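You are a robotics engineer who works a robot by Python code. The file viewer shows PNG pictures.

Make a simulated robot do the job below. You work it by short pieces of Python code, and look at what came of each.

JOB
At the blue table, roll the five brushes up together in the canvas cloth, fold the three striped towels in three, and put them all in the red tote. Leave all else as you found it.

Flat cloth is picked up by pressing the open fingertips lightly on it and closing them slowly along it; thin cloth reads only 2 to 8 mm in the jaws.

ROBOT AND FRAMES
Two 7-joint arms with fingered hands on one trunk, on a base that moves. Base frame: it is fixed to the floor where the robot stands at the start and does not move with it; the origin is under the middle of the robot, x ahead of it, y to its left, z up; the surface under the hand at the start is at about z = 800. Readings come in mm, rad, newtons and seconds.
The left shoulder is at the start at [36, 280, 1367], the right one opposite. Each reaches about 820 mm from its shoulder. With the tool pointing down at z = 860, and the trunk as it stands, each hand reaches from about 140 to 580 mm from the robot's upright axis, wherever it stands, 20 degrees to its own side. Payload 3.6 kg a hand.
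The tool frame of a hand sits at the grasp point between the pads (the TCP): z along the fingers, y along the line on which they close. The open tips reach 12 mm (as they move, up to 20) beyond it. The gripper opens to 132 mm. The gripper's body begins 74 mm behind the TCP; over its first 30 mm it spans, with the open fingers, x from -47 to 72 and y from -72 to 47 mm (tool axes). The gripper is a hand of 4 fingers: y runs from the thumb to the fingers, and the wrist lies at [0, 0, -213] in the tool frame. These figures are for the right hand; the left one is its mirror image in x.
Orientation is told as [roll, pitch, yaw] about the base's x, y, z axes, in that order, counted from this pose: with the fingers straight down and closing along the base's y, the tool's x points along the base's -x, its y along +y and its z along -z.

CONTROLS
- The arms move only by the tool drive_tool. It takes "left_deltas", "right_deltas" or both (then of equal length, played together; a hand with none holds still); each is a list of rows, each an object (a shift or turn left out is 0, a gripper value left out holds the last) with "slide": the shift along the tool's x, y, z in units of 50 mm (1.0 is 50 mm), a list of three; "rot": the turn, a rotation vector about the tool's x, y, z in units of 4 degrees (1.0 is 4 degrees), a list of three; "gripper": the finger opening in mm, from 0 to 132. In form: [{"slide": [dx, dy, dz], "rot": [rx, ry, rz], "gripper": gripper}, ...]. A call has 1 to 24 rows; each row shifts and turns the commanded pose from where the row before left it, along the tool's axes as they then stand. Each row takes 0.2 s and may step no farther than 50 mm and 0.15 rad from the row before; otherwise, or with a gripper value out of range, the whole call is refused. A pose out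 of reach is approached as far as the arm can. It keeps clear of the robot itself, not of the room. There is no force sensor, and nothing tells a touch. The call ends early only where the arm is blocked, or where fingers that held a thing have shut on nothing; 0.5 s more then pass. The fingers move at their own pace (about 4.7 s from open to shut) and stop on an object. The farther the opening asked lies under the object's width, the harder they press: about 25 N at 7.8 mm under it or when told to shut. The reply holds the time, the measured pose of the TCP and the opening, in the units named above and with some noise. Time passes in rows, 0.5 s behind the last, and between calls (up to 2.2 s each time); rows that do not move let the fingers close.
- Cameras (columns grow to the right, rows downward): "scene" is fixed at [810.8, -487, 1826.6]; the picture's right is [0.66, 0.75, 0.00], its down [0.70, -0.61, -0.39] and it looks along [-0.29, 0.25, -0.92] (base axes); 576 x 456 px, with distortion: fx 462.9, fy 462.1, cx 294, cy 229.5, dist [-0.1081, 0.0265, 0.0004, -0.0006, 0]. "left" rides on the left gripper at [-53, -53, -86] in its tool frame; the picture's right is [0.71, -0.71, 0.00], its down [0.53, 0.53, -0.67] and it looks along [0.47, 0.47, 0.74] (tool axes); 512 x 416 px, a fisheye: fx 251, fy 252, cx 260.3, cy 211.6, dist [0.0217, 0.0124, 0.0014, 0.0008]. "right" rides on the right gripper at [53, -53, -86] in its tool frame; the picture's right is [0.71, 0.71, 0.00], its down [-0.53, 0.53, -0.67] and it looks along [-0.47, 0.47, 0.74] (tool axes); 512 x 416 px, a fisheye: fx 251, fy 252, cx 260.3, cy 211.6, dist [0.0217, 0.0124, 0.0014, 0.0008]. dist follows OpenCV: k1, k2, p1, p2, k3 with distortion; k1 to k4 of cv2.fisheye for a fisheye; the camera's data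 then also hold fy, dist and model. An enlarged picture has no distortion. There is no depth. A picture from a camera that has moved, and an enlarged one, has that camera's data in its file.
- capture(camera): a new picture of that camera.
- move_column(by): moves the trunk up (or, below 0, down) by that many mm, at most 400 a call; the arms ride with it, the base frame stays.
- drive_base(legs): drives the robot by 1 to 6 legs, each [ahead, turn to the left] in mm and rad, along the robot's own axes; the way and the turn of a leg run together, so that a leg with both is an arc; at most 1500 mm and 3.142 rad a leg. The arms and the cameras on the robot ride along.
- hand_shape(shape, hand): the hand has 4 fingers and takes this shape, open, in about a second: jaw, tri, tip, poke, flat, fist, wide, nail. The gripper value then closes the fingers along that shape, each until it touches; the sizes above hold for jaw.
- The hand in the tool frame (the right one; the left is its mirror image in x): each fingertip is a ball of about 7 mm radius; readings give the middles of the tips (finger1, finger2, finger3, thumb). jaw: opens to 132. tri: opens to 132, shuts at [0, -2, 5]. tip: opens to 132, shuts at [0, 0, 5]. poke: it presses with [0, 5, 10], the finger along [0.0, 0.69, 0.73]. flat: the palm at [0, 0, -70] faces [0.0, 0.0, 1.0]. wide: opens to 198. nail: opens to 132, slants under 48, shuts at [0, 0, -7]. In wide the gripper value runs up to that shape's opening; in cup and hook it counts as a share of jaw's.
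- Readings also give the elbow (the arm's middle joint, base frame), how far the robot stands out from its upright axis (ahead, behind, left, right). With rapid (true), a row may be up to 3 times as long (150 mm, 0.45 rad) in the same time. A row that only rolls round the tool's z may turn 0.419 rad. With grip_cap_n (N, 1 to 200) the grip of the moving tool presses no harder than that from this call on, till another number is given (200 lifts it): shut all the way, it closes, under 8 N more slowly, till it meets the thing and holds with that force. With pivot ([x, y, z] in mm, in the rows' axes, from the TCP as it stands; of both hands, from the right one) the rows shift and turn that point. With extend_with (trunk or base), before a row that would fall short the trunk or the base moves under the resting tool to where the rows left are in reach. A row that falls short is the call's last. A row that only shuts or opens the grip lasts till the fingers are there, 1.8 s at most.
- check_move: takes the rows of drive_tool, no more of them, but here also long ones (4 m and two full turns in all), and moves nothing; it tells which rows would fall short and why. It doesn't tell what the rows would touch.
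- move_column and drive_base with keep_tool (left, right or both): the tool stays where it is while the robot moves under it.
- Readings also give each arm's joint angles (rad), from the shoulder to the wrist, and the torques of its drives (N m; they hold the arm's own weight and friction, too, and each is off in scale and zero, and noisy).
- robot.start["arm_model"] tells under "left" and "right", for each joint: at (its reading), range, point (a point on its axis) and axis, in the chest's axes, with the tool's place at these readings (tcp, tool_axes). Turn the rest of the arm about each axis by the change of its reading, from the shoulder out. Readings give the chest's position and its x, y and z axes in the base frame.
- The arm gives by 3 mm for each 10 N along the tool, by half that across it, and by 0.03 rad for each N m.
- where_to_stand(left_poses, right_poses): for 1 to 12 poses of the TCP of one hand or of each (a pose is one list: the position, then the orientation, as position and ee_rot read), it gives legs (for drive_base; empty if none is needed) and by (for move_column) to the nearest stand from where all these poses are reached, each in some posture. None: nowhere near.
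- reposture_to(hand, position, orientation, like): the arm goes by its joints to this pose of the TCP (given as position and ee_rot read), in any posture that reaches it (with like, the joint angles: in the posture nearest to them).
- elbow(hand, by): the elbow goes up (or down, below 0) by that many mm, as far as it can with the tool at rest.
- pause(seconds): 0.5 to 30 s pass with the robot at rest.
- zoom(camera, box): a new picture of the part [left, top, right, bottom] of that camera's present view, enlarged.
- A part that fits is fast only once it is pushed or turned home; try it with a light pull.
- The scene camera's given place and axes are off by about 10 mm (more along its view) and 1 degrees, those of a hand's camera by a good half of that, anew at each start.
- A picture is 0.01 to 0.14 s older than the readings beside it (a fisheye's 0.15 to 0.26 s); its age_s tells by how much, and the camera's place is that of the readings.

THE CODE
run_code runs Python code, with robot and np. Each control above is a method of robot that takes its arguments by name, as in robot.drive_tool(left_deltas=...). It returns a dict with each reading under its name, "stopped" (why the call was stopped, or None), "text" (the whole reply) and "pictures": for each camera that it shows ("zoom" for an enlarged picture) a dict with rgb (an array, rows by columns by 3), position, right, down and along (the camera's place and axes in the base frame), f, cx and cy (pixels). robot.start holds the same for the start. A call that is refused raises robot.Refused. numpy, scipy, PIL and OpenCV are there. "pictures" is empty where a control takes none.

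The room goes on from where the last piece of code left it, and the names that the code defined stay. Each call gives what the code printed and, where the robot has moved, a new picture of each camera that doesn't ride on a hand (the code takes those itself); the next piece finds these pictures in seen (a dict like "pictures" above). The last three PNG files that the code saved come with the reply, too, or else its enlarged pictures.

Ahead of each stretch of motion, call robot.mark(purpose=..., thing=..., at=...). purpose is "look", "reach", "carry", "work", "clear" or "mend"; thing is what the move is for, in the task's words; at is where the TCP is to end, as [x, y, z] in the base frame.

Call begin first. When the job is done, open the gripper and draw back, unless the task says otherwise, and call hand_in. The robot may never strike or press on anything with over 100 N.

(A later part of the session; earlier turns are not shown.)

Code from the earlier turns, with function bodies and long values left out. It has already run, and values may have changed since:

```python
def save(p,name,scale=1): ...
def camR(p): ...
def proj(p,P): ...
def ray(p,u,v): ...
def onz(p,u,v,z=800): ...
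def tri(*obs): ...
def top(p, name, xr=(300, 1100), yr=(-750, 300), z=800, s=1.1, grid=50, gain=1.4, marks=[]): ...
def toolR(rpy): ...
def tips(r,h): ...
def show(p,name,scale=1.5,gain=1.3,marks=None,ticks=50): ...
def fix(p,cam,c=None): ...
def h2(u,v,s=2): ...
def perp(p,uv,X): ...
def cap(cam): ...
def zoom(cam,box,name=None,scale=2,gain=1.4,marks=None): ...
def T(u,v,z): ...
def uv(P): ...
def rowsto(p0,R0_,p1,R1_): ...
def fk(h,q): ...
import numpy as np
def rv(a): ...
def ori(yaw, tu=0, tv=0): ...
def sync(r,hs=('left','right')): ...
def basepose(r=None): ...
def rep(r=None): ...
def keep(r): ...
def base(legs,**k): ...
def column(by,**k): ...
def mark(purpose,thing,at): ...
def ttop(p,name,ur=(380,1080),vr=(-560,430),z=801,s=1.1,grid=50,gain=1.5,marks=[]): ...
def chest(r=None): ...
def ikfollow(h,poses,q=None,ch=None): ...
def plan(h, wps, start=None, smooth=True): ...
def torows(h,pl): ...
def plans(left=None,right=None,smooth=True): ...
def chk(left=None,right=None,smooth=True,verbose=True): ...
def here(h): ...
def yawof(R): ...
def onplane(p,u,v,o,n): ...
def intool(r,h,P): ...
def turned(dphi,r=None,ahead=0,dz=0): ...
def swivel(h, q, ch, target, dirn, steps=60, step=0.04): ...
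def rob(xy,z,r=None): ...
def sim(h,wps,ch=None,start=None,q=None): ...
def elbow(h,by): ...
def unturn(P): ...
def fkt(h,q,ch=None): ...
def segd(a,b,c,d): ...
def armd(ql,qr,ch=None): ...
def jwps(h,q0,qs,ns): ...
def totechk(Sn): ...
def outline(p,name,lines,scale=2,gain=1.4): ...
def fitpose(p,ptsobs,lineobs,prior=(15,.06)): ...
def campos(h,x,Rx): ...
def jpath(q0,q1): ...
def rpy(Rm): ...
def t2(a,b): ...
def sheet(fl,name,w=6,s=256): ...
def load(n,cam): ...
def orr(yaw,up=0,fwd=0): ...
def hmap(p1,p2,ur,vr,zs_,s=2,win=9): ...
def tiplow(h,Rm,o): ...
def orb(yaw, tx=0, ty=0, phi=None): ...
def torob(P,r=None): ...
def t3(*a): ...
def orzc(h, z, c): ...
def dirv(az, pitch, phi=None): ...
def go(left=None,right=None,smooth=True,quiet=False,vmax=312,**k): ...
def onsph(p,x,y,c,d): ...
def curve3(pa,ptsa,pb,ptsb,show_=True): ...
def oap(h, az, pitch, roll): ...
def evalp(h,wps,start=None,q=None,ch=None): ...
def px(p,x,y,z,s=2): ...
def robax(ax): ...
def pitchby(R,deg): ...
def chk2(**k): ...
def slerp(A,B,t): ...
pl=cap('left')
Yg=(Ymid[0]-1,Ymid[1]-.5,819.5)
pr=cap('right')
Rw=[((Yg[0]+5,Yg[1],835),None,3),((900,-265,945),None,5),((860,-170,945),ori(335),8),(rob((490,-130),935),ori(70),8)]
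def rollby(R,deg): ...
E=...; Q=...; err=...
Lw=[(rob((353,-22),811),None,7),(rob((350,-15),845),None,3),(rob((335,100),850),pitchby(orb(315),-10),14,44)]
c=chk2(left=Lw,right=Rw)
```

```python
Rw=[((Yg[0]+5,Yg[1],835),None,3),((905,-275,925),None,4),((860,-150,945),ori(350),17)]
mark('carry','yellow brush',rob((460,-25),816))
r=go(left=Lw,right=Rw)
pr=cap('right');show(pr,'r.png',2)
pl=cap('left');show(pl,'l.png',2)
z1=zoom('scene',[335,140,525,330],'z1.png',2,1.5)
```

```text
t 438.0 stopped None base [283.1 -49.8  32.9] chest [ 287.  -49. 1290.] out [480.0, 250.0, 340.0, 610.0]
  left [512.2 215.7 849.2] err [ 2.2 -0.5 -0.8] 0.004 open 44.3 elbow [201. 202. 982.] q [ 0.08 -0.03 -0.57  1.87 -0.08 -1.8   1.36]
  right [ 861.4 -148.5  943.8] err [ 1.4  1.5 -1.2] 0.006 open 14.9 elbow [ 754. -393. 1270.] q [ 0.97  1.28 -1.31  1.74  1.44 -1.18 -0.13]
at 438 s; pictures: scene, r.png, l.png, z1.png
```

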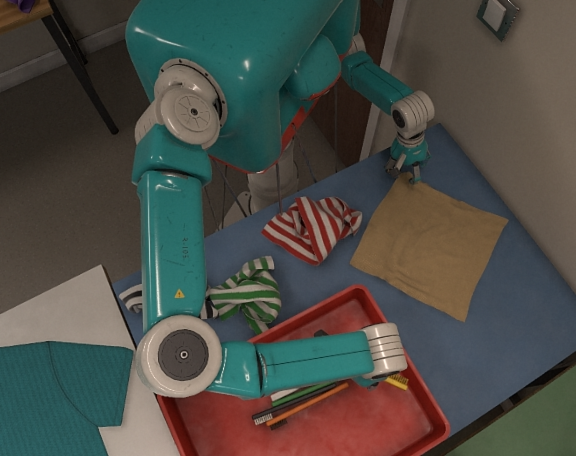

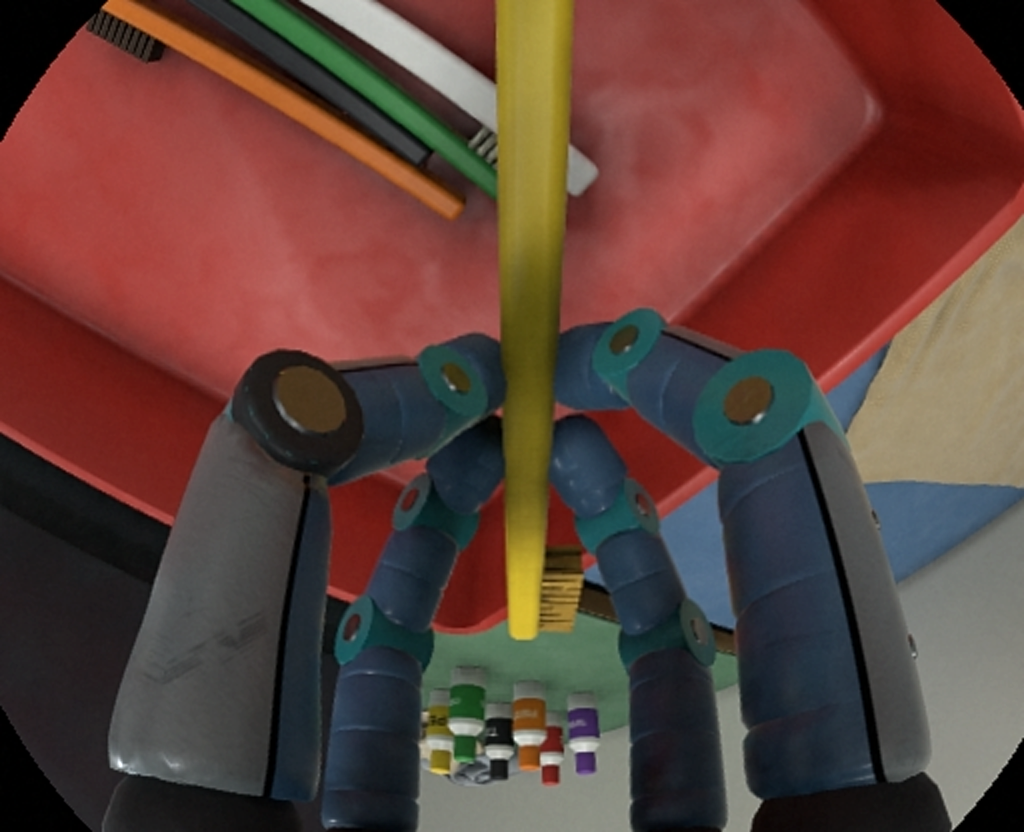

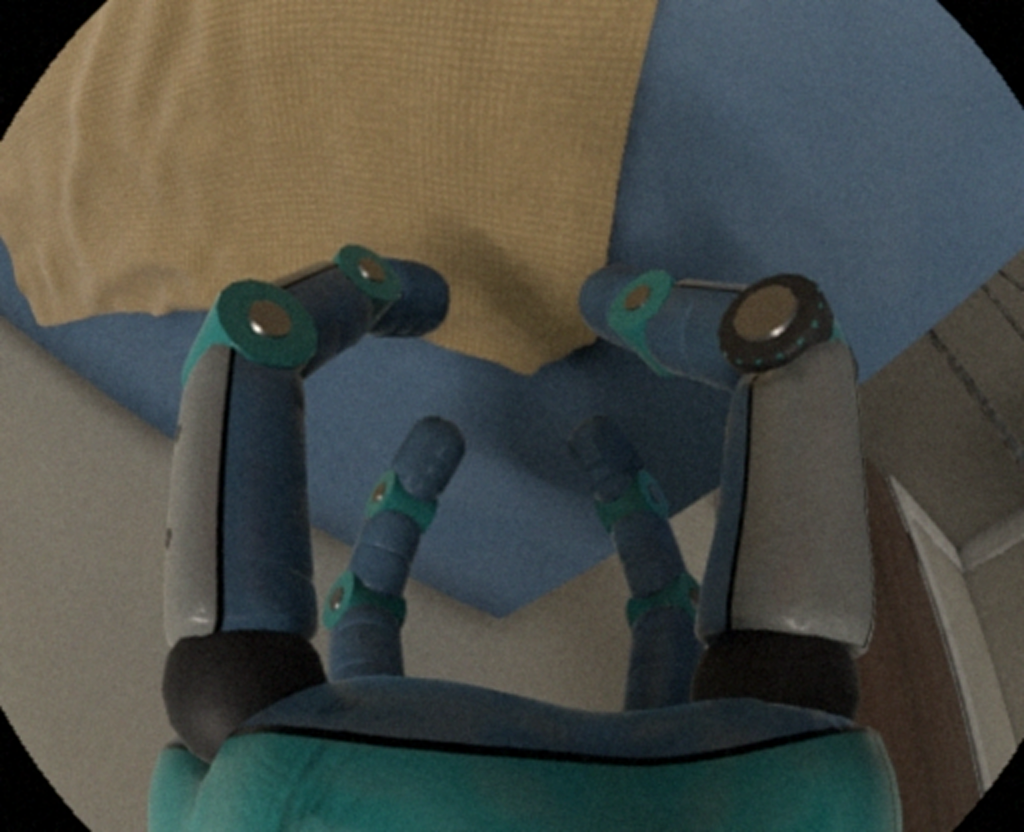

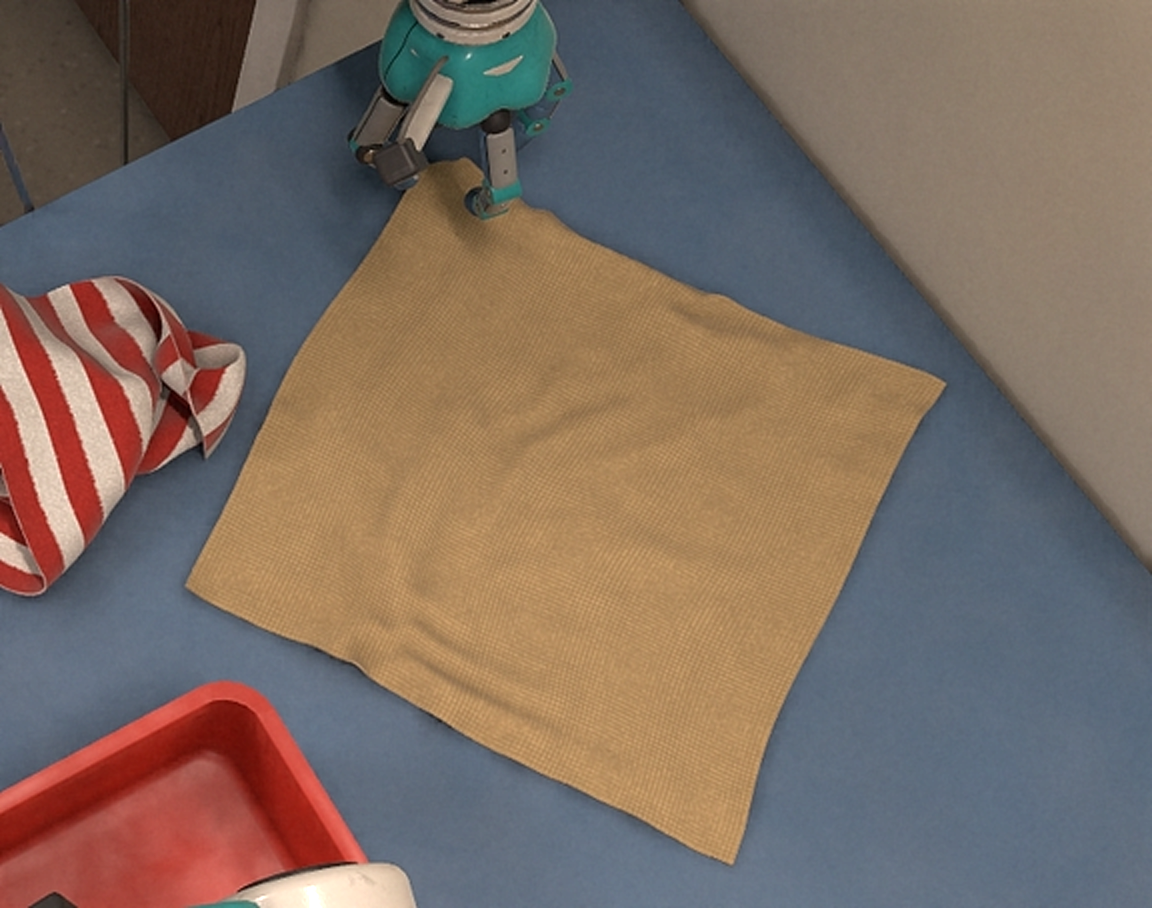

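```python
CL=z1
for nm,pts in dict(near=[(420,170),(365,255),(295,355),(240,465),(187,586)],far=[(946,384),(885,465),(830,610),(775,725),(733,863)],left=[(465,158),(545,212),(650,272),(790,328)],right=[(290,637),(440,720),(600,800)]).items():
    print(nm,[tuple(np.round(torob(px(z1,x,y,803))[:2]).astype(int)) for x,y in pts])
zb=zoom('scene',[240,340,380,456],'zb.png',2,1.3)
```

```text
near [(np.int64(324), np.int64(107)), (np.int64(319), np.int64(45)), (np.int64(310), np.int64(-28)), (np.int64(311), np.int64(-99)), (np.int64(316), np.int64(-172))]
far [(np.int64(621), np.int64(120)), (np.int64(608), np.int64(60)), (np.int64(609), np.int64(-30)), (np.int64(604), np.int64(-100)), (np.int64(610), np.int64(-175))]
left [(np.int64(343), np.int64(126)), (np.int64(395), np.int64(116)), (np.int64(459), np.int64(108)), (np.int64(537), np.int64(112))]
right [(np.int64(373), np.int64(-172)), (np.int64(457), np.int64(-176)), (np.int64(542), np.int64(-176))]
at 438 s; pictures: zb.png
```

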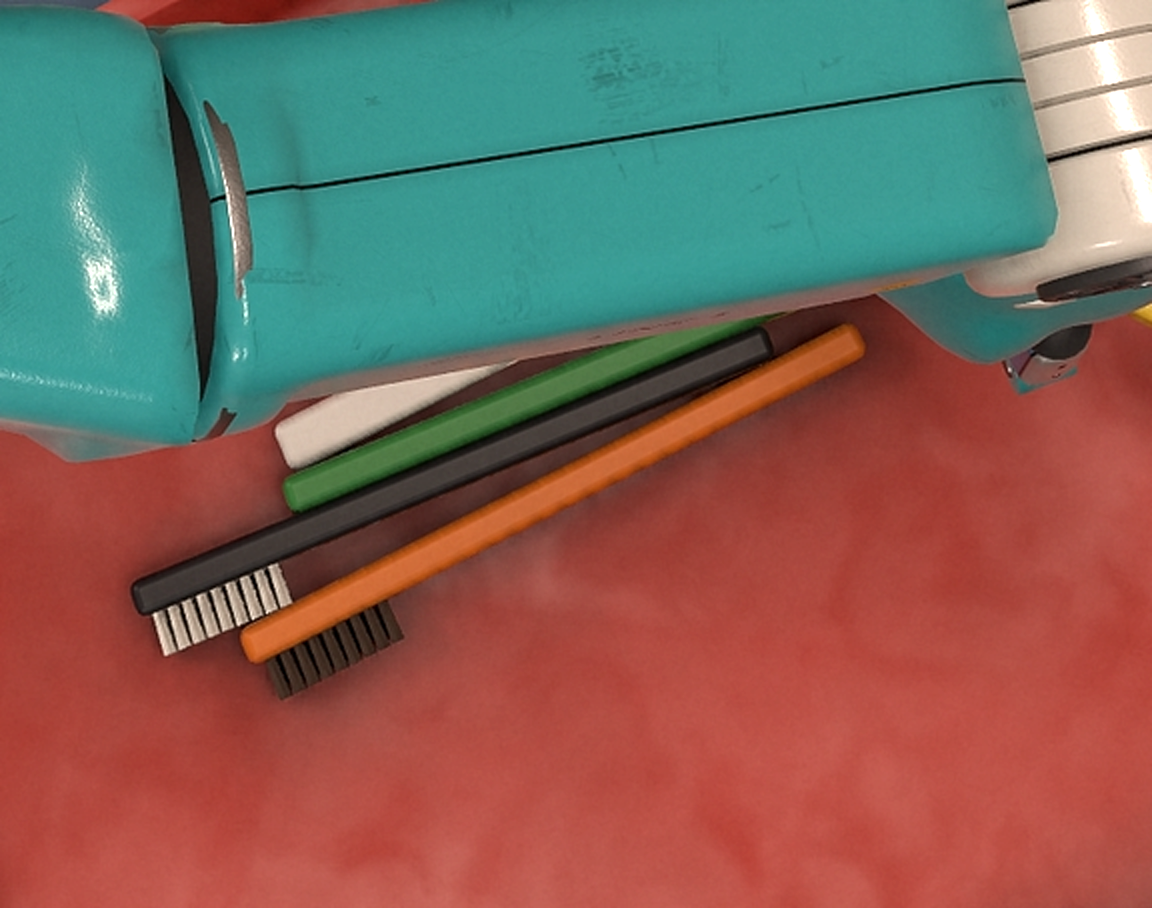

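```python
YC=-31
Rw=[(rob((465,-90),925),ori(55),11),(rob((460.5,YC),870),ori(77.9),5),(rob((460.5,YC),817),None,6)]
Q,E,err=evalp('right',Rw);print(np.round(err,1),np.round(Q[-1],2),np.round(E[-1]));c=chk2(right=Rw);print(c)
if c==['every row is in reach']:
    mark('carry','yellow brush',Rw[-1][0])
    r=go(right=Rw)
    print(np.round(torob(r['right_position']),1))
    pr=cap('right');show(pr,'r.png',2)
    pl=cap('left');show(pl,'l.png',2)
```

```text
0.1 [ 1.13  0.16 -1.53  0.97  1.29 -1.14 -1.26] [ 685.  -85. 1158.]
['every row is in reach']
t 442.9 stopped None base [283.1 -49.8  32.9] chest [ 287.  -49. 1290.] out [510.0, 260.0, 340.0, 350.0]
  left [512.1 215.6 849.2] err [ 2.1 -0.6 -0.8] 0.005 open 44.3 elbow [201. 202. 982.] q [ 0.08 -0.03 -0.57  1.87 -0.08 -1.8   1.36]
  right [687.8 175.5 816.8] err [ 1.2  1.1 -0.2] 0.010 open 14.6 elbow [ 685.  -86. 1157.] q [ 1.13  0.16 -1.52  0.96  1.29 -1.14 -1.26]
[462.1 -30.8 816.8]
at 443 s; pictures: scene, r.png, l.png
```

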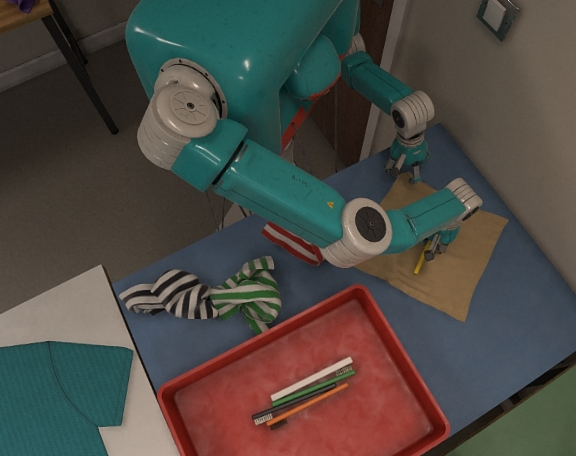

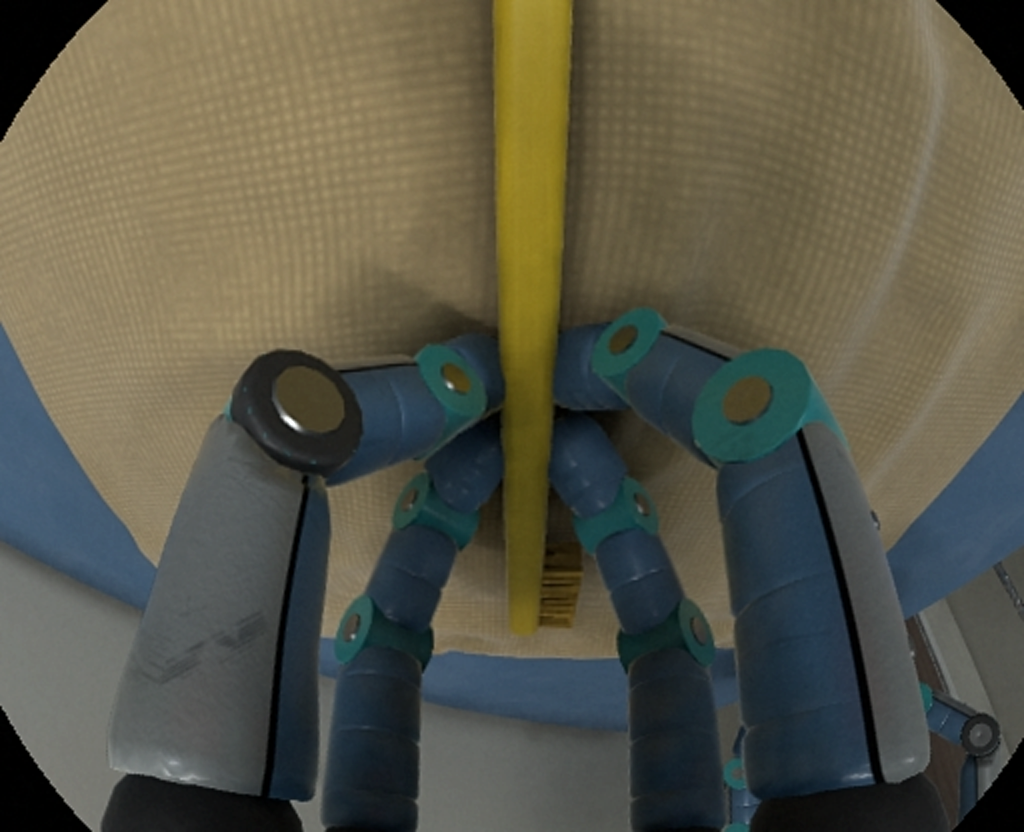

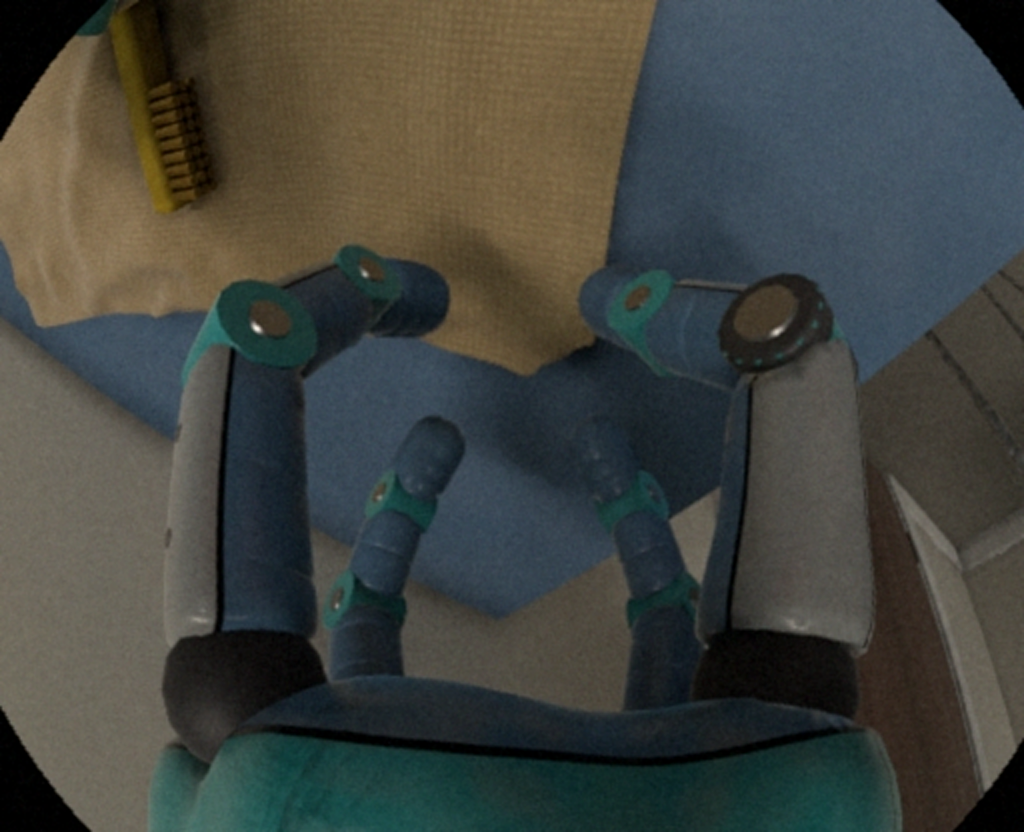

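```python
zb=zoom('scene',[240,340,380,456],'zb.png',2,1.3)
```

```text
at 443 s; pictures: zb.png
```

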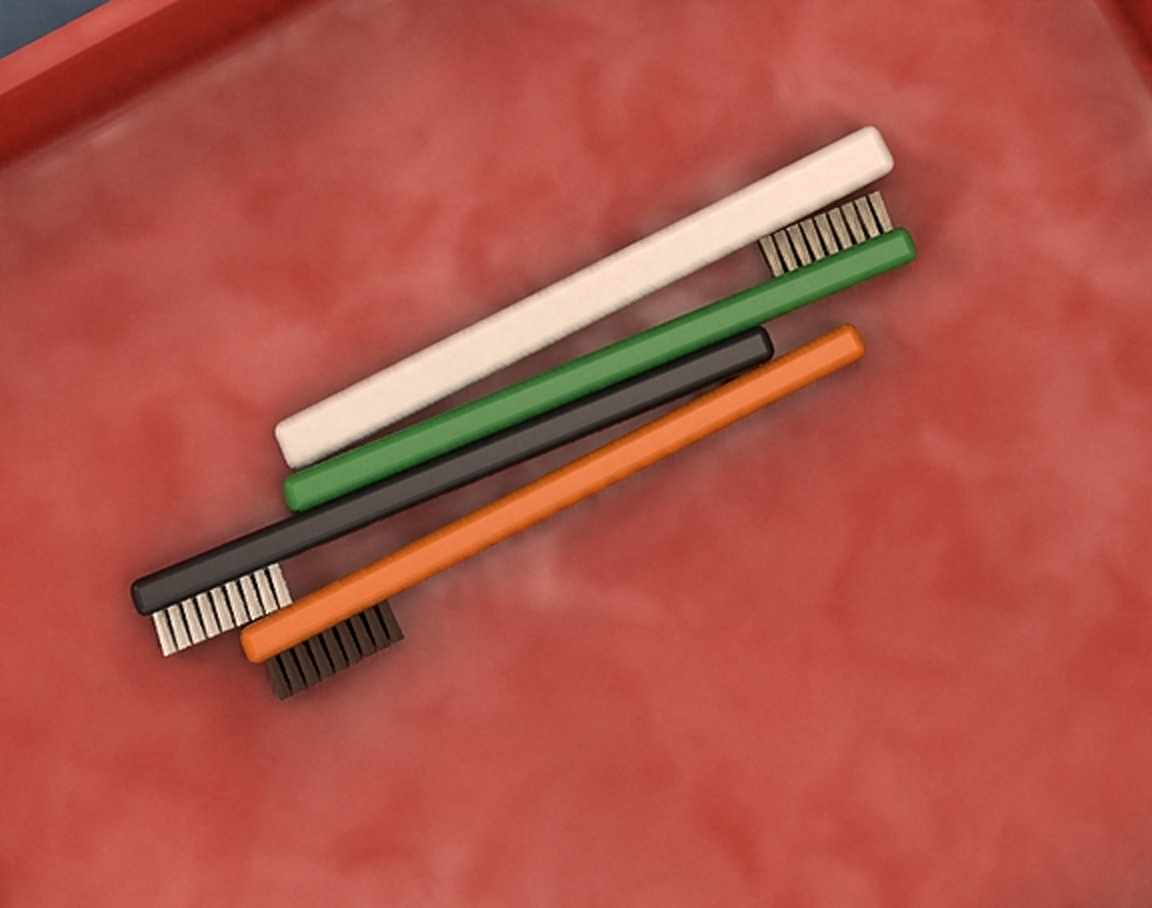

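```python
BR={}
for nm,a,b,z in [('orange',(862,336),(243,648),818),('black',(772,341),(134,599),818),('green',(914,240),(285,495),818),('white',(885,142),(281,446),820)]:
    A=uv(px(zb,*a,z))[:2];B=uv(px(zb,*b,z))[:2];d=A-B;BR[nm]=(A,B)
    print(nm,np.round(A,1),np.round(B,1),np.round(np.linalg.norm(d)),np.round(np.degrees(np.arctan2(d[1],d[0])),1))
A,B=BR['black'];e=(A-B)/np.linalg.norm(A-B);n=np.array([e[1],-e[0]]);print(e,n)
N0=B+18*e-(4.5+26)*n;print(N0)
yb=np.degrees(np.arctan2(e[1],e[0]))-45
Rw=[(None,None,1,24),(rob((460,YC),850),None,3),(rob((450,-100),935),ori(70),5,8),((N0[0],N0[1]+60,935),ori(yb+5),9),((*N0,865),ori(yb),5)]
Q,E,err=evalp('right',Rw);print(np.round(err,1),np.round(Q[-1],2),np.round(E[-1]));c=chk2(right=Rw);print(c)
if c==['every row is in reach']:
    mark('reach','black brush',Rw[-1][0])
    r=go(right=Rw)
    pr=cap('right');show(pr,'r.png',2,1.3,marks=[T(*B,818),T(*BR['green'][1],818),T(*BR['orange'][1],818),T(*N0,805)])
    z1=zoom('scene',[335,140,525,330],'z1.png',2,1.5)
```

```text
orange [ 875.9 -169.4] [ 863.7 -359.9] 191.0 86.3
black [ 864.8 -192.3] [ 838.3 -380.5] 190.0 82.0
green [ 860.8 -142.8] [ 834.6 -331.7] 191.0 82.1
white [ 833.8 -136.2] [ 822.9 -326.7] 191.0 86.7
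[0.14 0.99] [ 0.99 -0.14]
[ 810.595 -358.385]
0.0 [ 0.69  1.63 -1.57  1.81  1.44 -0.66 -1.23] [ 690. -488. 1307.]
['every row is in reach']
Traceback (most recent call last):
  File "code168", line 12, in <module>
    r=go(right=Rw)
  File "code122", line 9, in go
    assert max(np.linalg.norm(d['slide']) for d in rows)<=lim and max(np.linalg.norm(d['rot'])*np.radians(4) for d in rows)<=.15*lim,'row too long '+h
           ^^^^^^^^^^^^^^^^^^^^^^^^^^^^^^^^^^^^^^^^^^^^^^^^^^^^^^^^^^^^^^^^^^^^^^^^^^^^^^^^^^^^^^^^^^^^^^^^^^^^^^^^^^^^^^^^^^^^^^^^^
AssertionError: row too long right
at 443 s; pictures: scene
```

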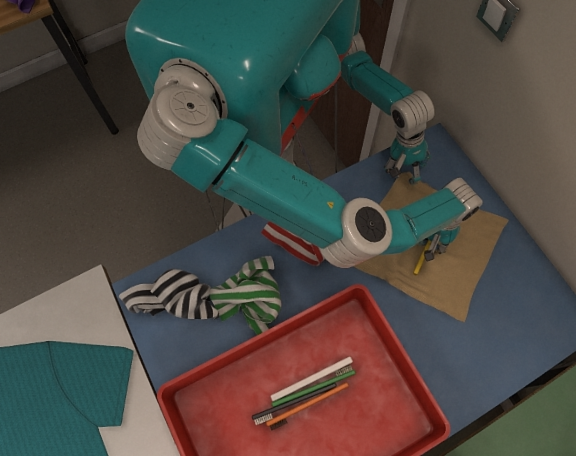

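```python
mark('clear','yellow brush',rob((460,YC),850))
r=go(right=[(None,None,1,24),(rob((460,YC),845),None,2)])
Rw=[(rob((450,-110),930),ori(70),6,12),((N0[0],N0[1]+70,930),ori(yb+5),12),((*N0,865),ori(yb),5)]
mark('reach','black brush',Rw[-1][0])
r=go(right=Rw)
pr=cap('right');show(pr,'r.png',2,1.3,marks=[T(*B,818),T(*BR['green'][1],818),T(*BR['orange'][1],818),T(*N0,805)])
z1=zoom('scene',[335,140,525,330],'z1.png',2,1.5)
```

```text
t 444.6 stopped None base [283.1 -49.8  32.9] chest [ 287.  -49. 1290.] out [500.0, 260.0, 340.0, 350.0]
  left [512.  215.7 849.2] err [ 2.  -0.5 -0.8] 0.005 open 44.3 elbow [201. 202. 982.] q [ 0.08 -0.03 -0.57  1.87 -0.08 -1.8   1.36]
  right [686.5 175.3 845. ] err [0.4 1.2 0. ] 0.008 open 24.1 elbow [ 701.  -91. 1176.] q [ 1.19  0.22 -1.53  1.08  1.32 -1.18 -1.2 ]
t 449.7 stopped None base [283.1 -49.8  32.9] chest [ 287.  -50. 1291.] out [380.0, 250.0, 340.0, 650.0]
  left [511.8 215.5 849.1] err [ 1.8 -0.7 -0.9] 0.004 open 44.3 elbow [201. 202. 984.] q [ 0.07 -0.03 -0.57  1.87 -0.08 -1.79  1.36]
  right [ 811.1 -357.1  863.5] err [ 0.5  1.3 -1.5] 0.003 open 12.1 elbow [ 692. -487. 1308.] q [ 0.71  1.62 -1.59  1.81  1.44 -0.66 -1.23]
at 450 s; pictures: scene, r.png, z1.png
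```

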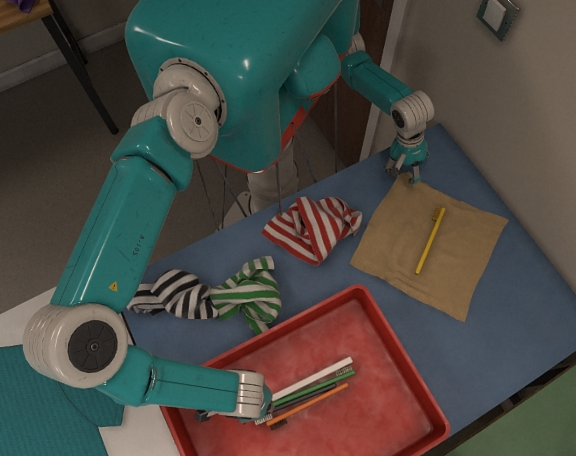

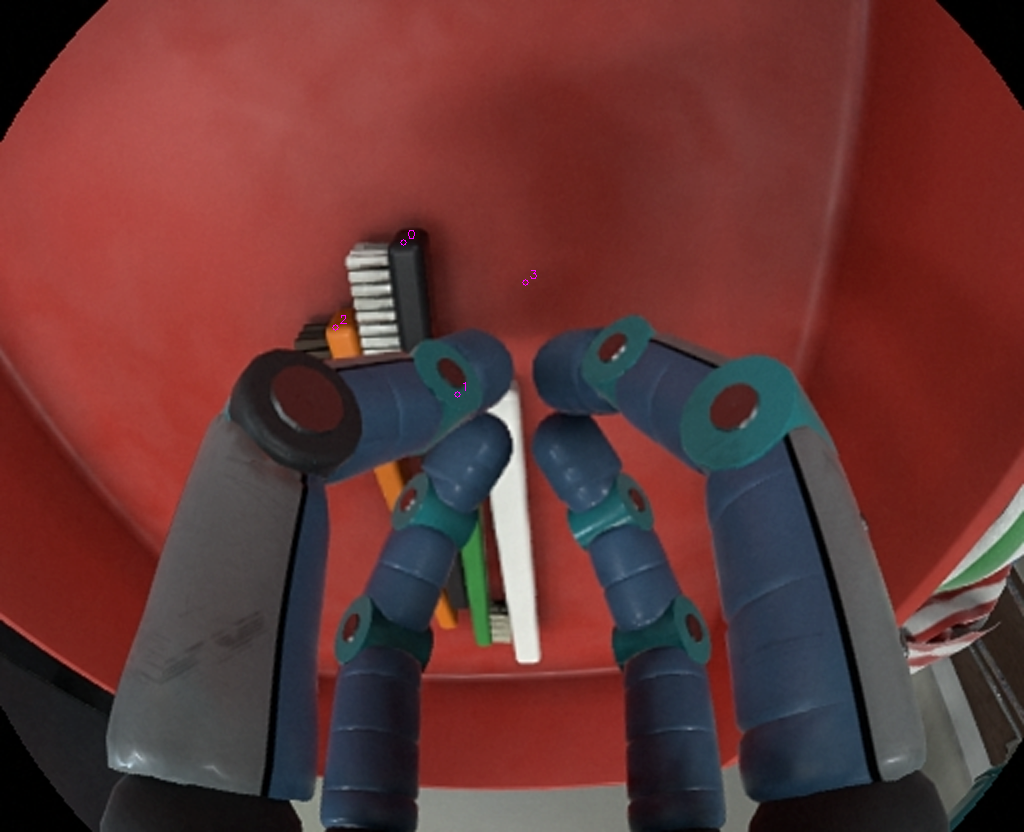

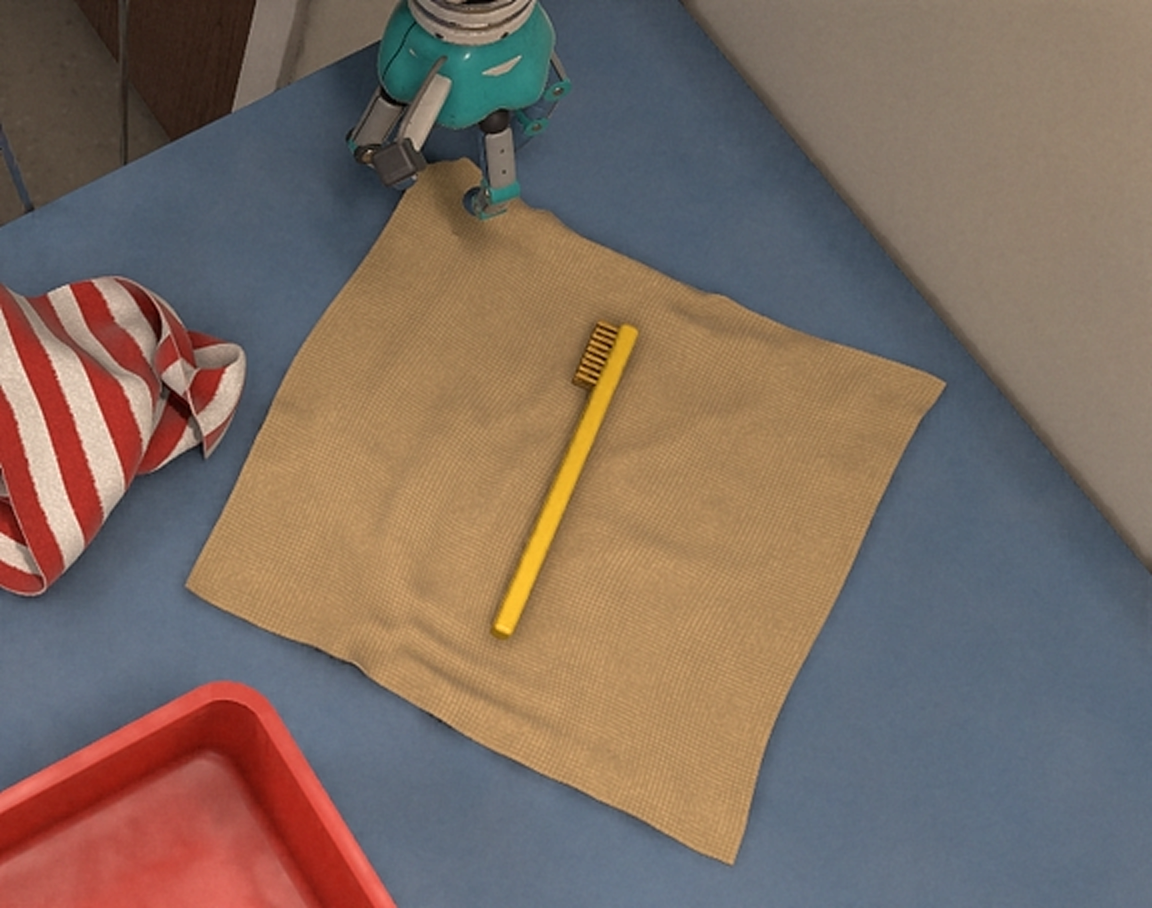

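```python
def rot2(P,C,deg):
    a=np.radians(deg);M=np.array([[np.cos(a),-np.sin(a)],[np.sin(a),np.cos(a)]]);return C+M@(P-C)
N0=N0-2*e
Rw=[((*N0,821.5),None,4),((*rot2(N0,A,8),821.5),ori(yb+7),4),((*rot2(N0,A,17),821.5),ori(yb+16),4)]
print([np.round(w[0]) for w in Rw])
mark('work','black brush',Rw[-1][0])
r=go(right=Rw)
pr=cap('right');show(pr,'r.png',2,1.3)
zb=zoom('scene',[240,340,380,456],'zb.png',2,1.3)
```

```text
[array([ 810., -360.,  822.]), array([ 834., -366.,  822.]), array([ 862., -369.,  822.])]
t 452.5 stopped None base [283.1 -49.8  32.9] chest [ 287.  -50. 1291.] out [380.0, 250.0, 340.0, 680.0]
  left [511.9 215.5 849.2] err [ 1.9 -0.7 -0.8] 0.005 open 44.3 elbow [201. 202. 984.] q [ 0.07 -0.03 -0.57  1.87 -0.08 -1.79  1.36]
  right [ 862.1 -367.5  820.9] err [ 0.3  1.4 -0.6] 0.006 open 12.1 elbow [ 710. -463. 1262.] q [ 0.67  1.45 -1.54  1.47  1.65 -0.66 -1.78]
at 452 s; pictures: scene, r.png, zb.png
```

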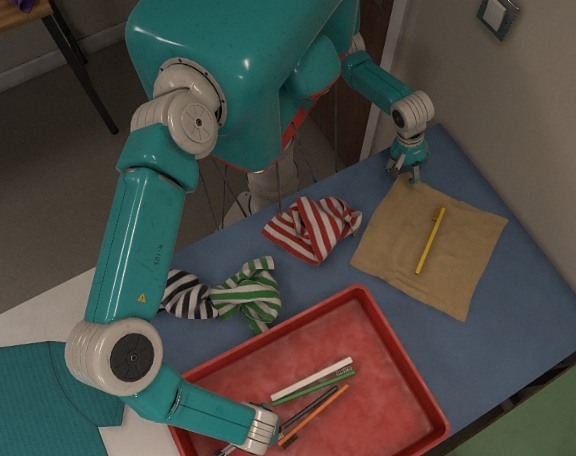

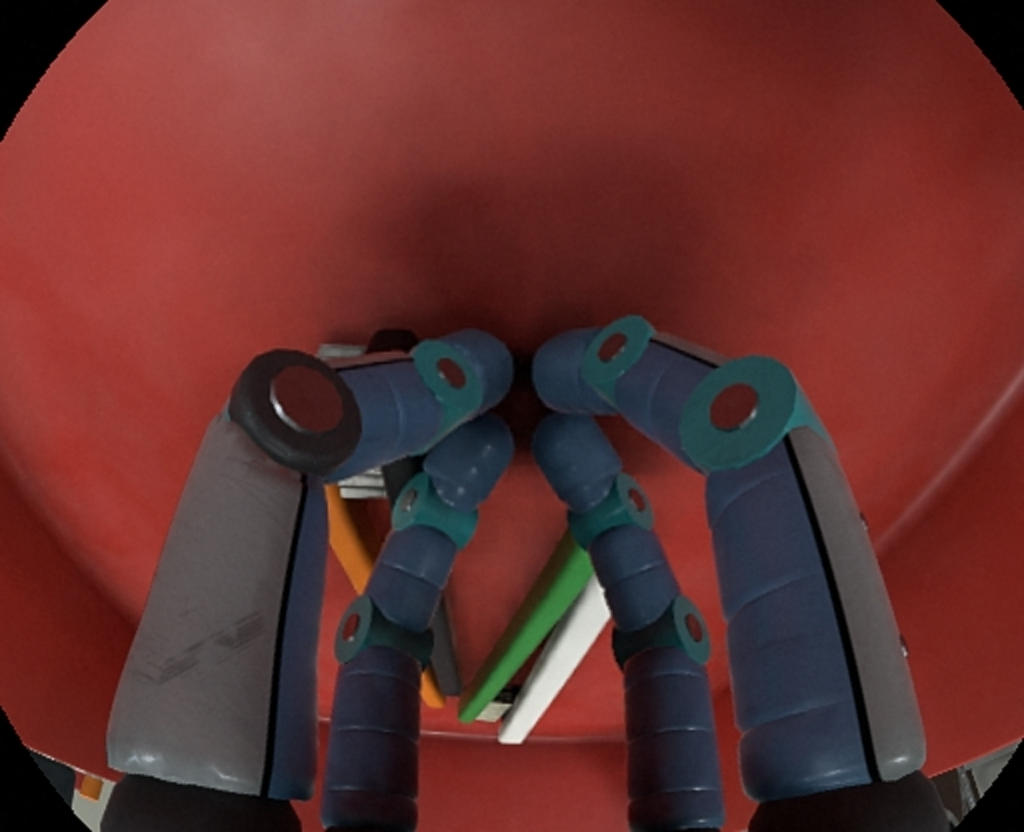

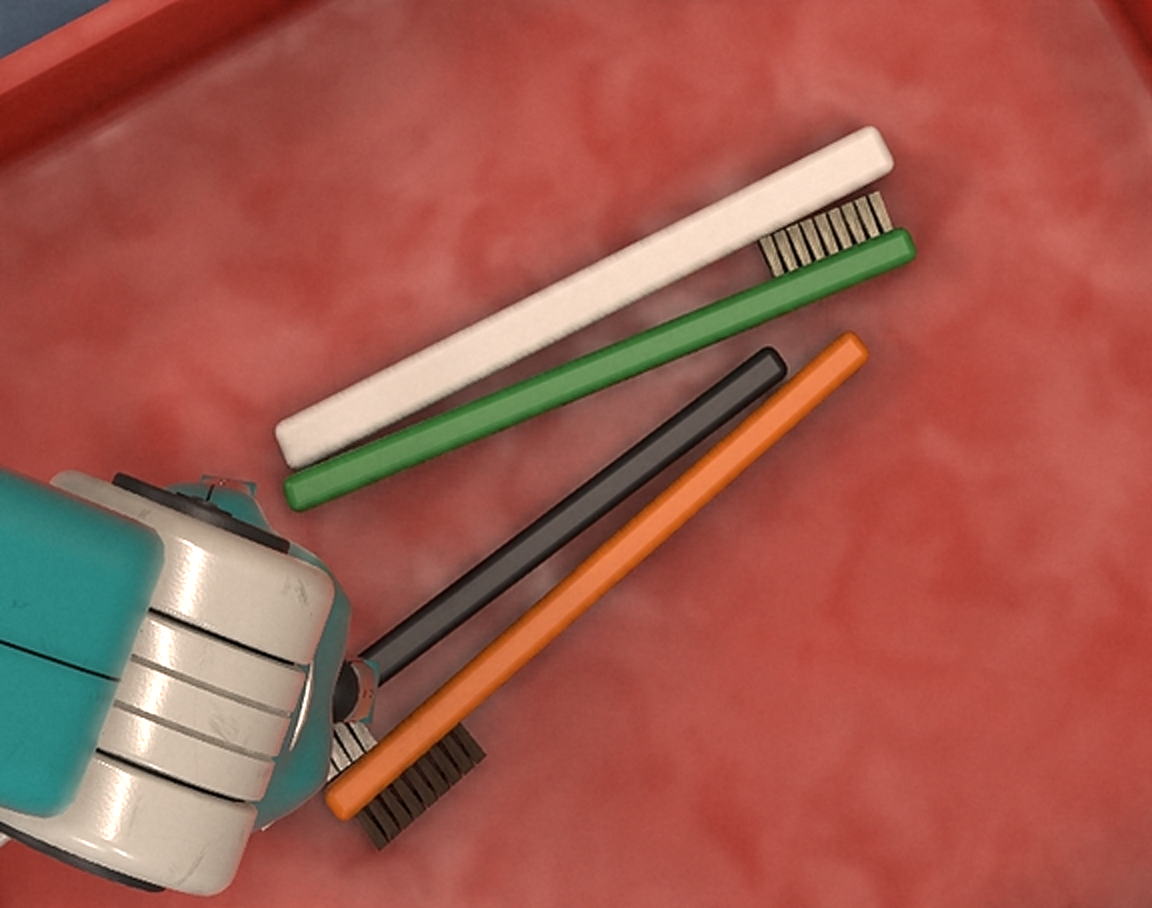

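```python
A=uv(px(zb,781,356,818))[:2];M=uv(px(zb,372,668,818))[:2];e=(A-M)/np.linalg.norm(A-M);n=np.array([e[1],-e[0]]);B=A-190*e
Ao=uv(px(zb,862,341,818))[:2];Bo=uv(px(zb,332,812,818))[:2]
print(A,B,np.degrees(np.arctan2(e[1],e[0])),Ao,Bo,(Bo-B)@e,(Bo-B)@n,(Ao-A)@e,(Ao-A)@n)
h=here('right')[:2];print('hand rel',(h-B)@e,(h-B)@n)
Bh=uv(px(pr,392,332,818))[:2];print('hand cam end',(Bh-B)@e,(Bh-B)@n)
yb=np.degrees(np.arctan2(e[1],e[0]))-45
P=lambda s,t,z:(*(B+s*e+t*n),z)
Rw=[(P(-12,-33,821.5),ori(yb),3),(P(-30,-18,821.5),None,2),(P(-31,3,821.5),None,2),(P(8,3,821.5),None,5),(P(3,3,850),None,2,30),(P(27+75,9,862),ori(yb+2),7,58)]
print([np.round(w[0]) for w in Rw])
```

```text
[ 869.506 -192.146] [ 890.635 -380.968] 96.3846529193647 [ 877.063 -170.056] [ 911.189 -357.585] 20.951866780195793 23.02647552067075 21.112761387267334 9.96614455443121
hand rel 15.13350808503206 -27.28923219855598
hand cam end -2.2504049376348 -2.889693926662413
[array([ 859., -397.,  822.]), array([ 876., -413.,  822.]), array([ 897., -411.,  822.]), array([ 893., -373.,  822.]), array([ 893., -378.,  850.]), array([ 888., -279.,  862.])]
at 452 s; pictures: none, as the robot has not moved
```

```python
Rw=[(P(-14,-33,821.5),ori(yb),3),(P(-32,-19,821.5),None,2),(P(-32,2,821.5),None,2),(P(5,2,821.5),None,5),(P(0,2,850),None,2,24),(P(100,8,862),ori(yb+2),7,52)]
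mark('work','black brush',Rw[3][0])
r=go(right=Rw)
pr=cap('right');show(pr,'r.png',2,1.3,marks=[T(*P(100,8,818)),T(*P(21,0,818))])
zb=zoom('scene',[240,340,380,456],'zb.png',2,1.3)
```

```text
t 457.1 stopped None base [283.1 -49.8  32.9] chest [ 287.  -50. 1290.] out [440.0, 260.0, 340.0, 630.0]
  left [511.9 215.4 849.2] err [ 1.9 -0.8 -0.8] 0.005 open 44.3 elbow [201. 202. 983.] q [ 0.07 -0.03 -0.57  1.87 -0.08 -1.8   1.36]
  right [ 888.1 -280.   860.6] err [ 0.7  0.7 -1.4] 0.006 open 52.7 elbow [ 735. -429. 1269.] q [ 0.87  1.38 -1.56  1.52  1.58 -0.84 -1.6 ]
at 457 s; pictures: scene, r.png, zb.png
```

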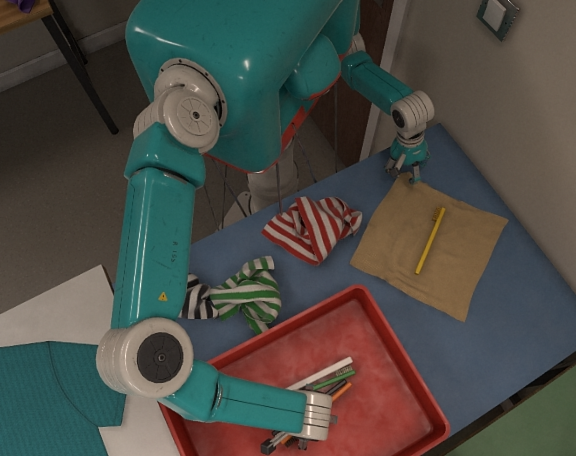

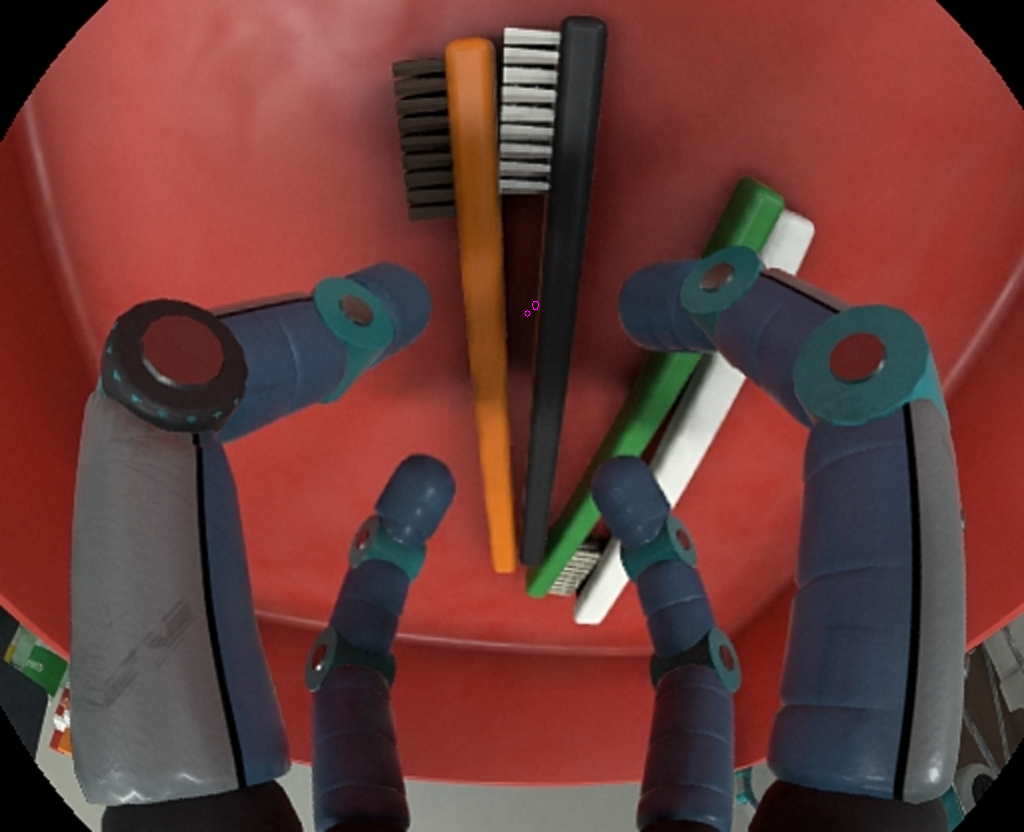

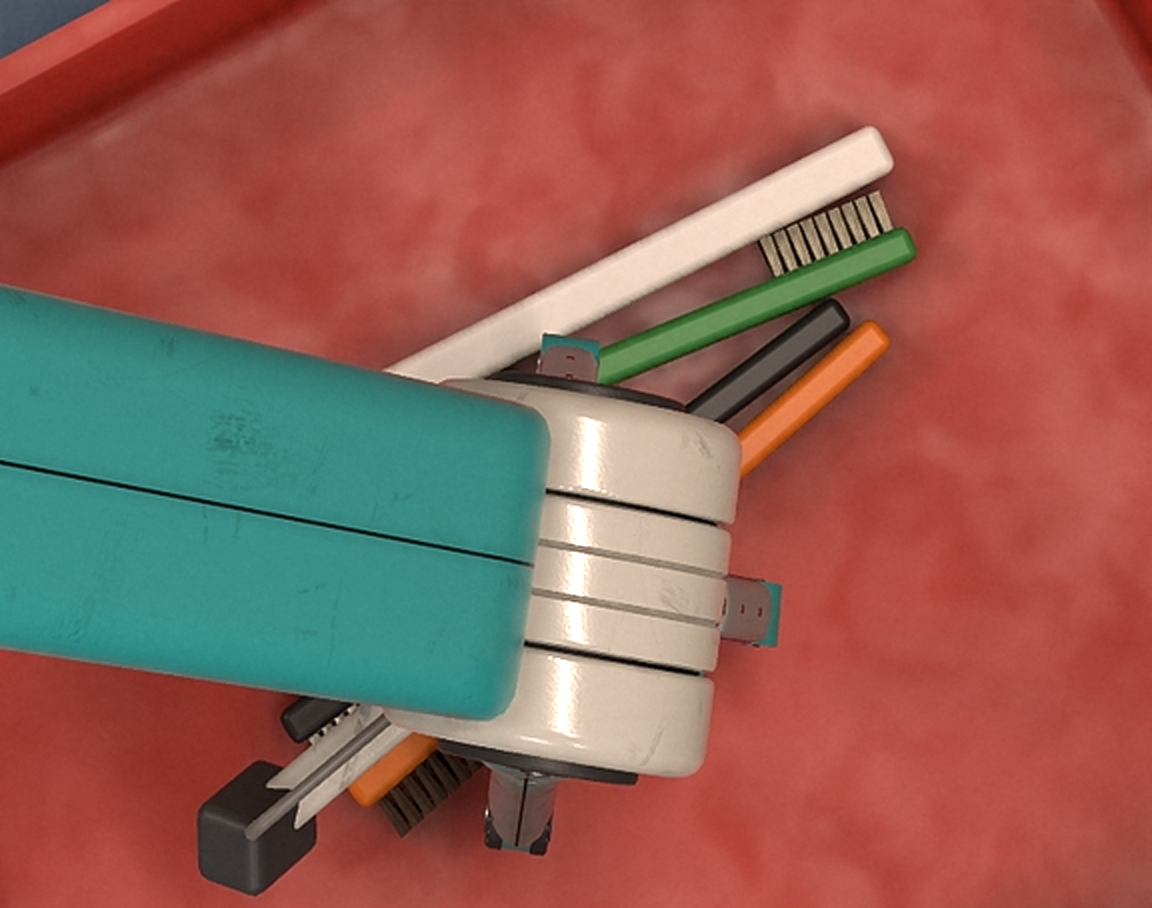

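```python
for x,y in [(584,18),(470,40),(536,563),(505,571)]:
    q=uv(px(pr,x,y,818))[:2]-B;print(np.round([q@e,q@n],1))
G=P(104,8.5,819.3)
mark('reach','black and orange brushes',G)
r=go(right=[(G,None,4),(None,None,1,0)],grip_cap_n=10)
print(r['right_fingertips'])
pr=cap('right');show(pr,'r.png',2,1.3)
print([np.round(torob(px(z1,x,y,818))) for x,y in [(630,328),(502,630)]])
```

```text
[29.1  0.1]
[34.9 22.7]
[215.8  -1.8]
[222.7  11. ]
t 459.6 stopped None base [283.1 -49.8  32.9] chest [ 287.  -49. 1290.] out [440.0, 260.0, 340.0, 620.0]
  left [511.7 215.6 849.3] err [ 1.7 -0.6 -0.7] 0.005 open 44.3 elbow [201. 202. 983.] q [ 0.07 -0.03 -0.57  1.87 -0.08 -1.8   1.36]
  right [ 888.4 -275.7  819.1] err [ 0.9  1.  -0.2] 0.004 open 42.5 elbow [ 738. -415. 1239.] q [ 0.81  1.28 -1.56  1.41  1.56 -0.78 -1.61]
[[27.1, 0.1, 3.9], [-0.3, 23.9, 4.3], [-24.5, -0.2, 3.6], [0.5, -26.0, 4.2]]
[array([460.,  63., 818.]), array([ 465., -124.,  818.])]
at 460 s; pictures: scene, r.png
```

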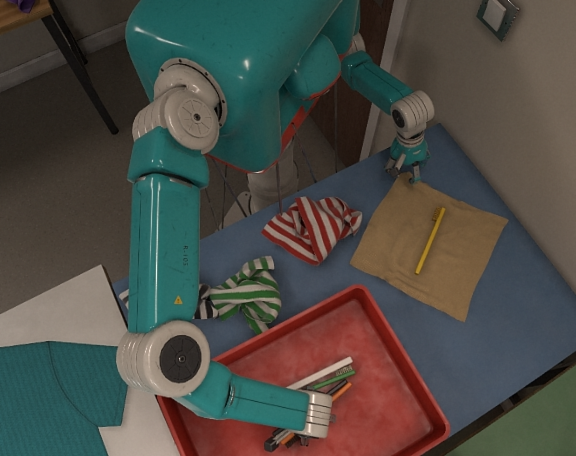

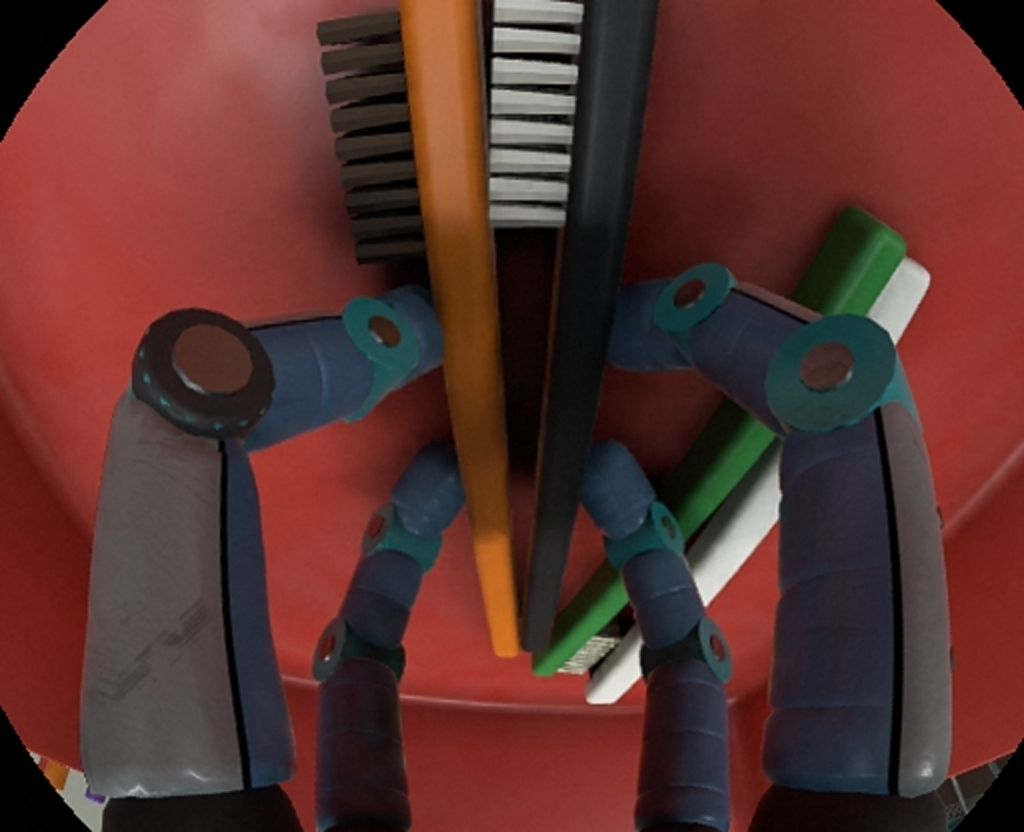

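```python
RP=pitchby(ori(78.9),-12)
Rw=[((G[0]+4,G[1],835),None,2),((880,-250,930),None,4),((790,-20,930),ori(68),8),(rob((428.5,-62),885),RP,6),(rob((428.5,-52),845),RP,3)]
Q,E,err=evalp('right',Rw);print(np.round(err,1),np.round(Q[-1],2),np.round(E[-1]));c=chk2(right=Rw);print(c)
mark('carry','black and orange brushes',rob((428.5,-52),820))
r=go(right=Rw)
print(np.round(torob(r['right_position']),1))
pr=cap('right');show(pr,'r.png',2,1.3)
pl=cap('left');show(pl,'l.png',2,1.3)
```

```text
0.0 [ 1.16  0.36 -1.64  1.49  0.97 -1.14 -0.82] [ 725. -129. 1179.]
['every row is in reach']
t 464.7 stopped None base [283.1 -49.8  32.9] chest [ 287.  -49. 1290.] out [470.0, 260.0, 340.0, 370.0]
  left [512.  215.7 849.2] err [ 2.  -0.5 -0.8] 0.005 open 44.3 elbow [202. 204. 983.] q [ 0.08 -0.02 -0.58  1.87 -0.08 -1.8   1.36]
  right [671.7 141.3 844.9] err [ 0.6  1.9 -0.1] 0.008 open 42.1 elbow [ 727. -128. 1182.] q [ 1.18  0.36 -1.64  1.49  0.99 -1.13 -0.82]
[430.1 -50.7 844.9]
at 465 s; pictures: scene, r.png, l.png
```

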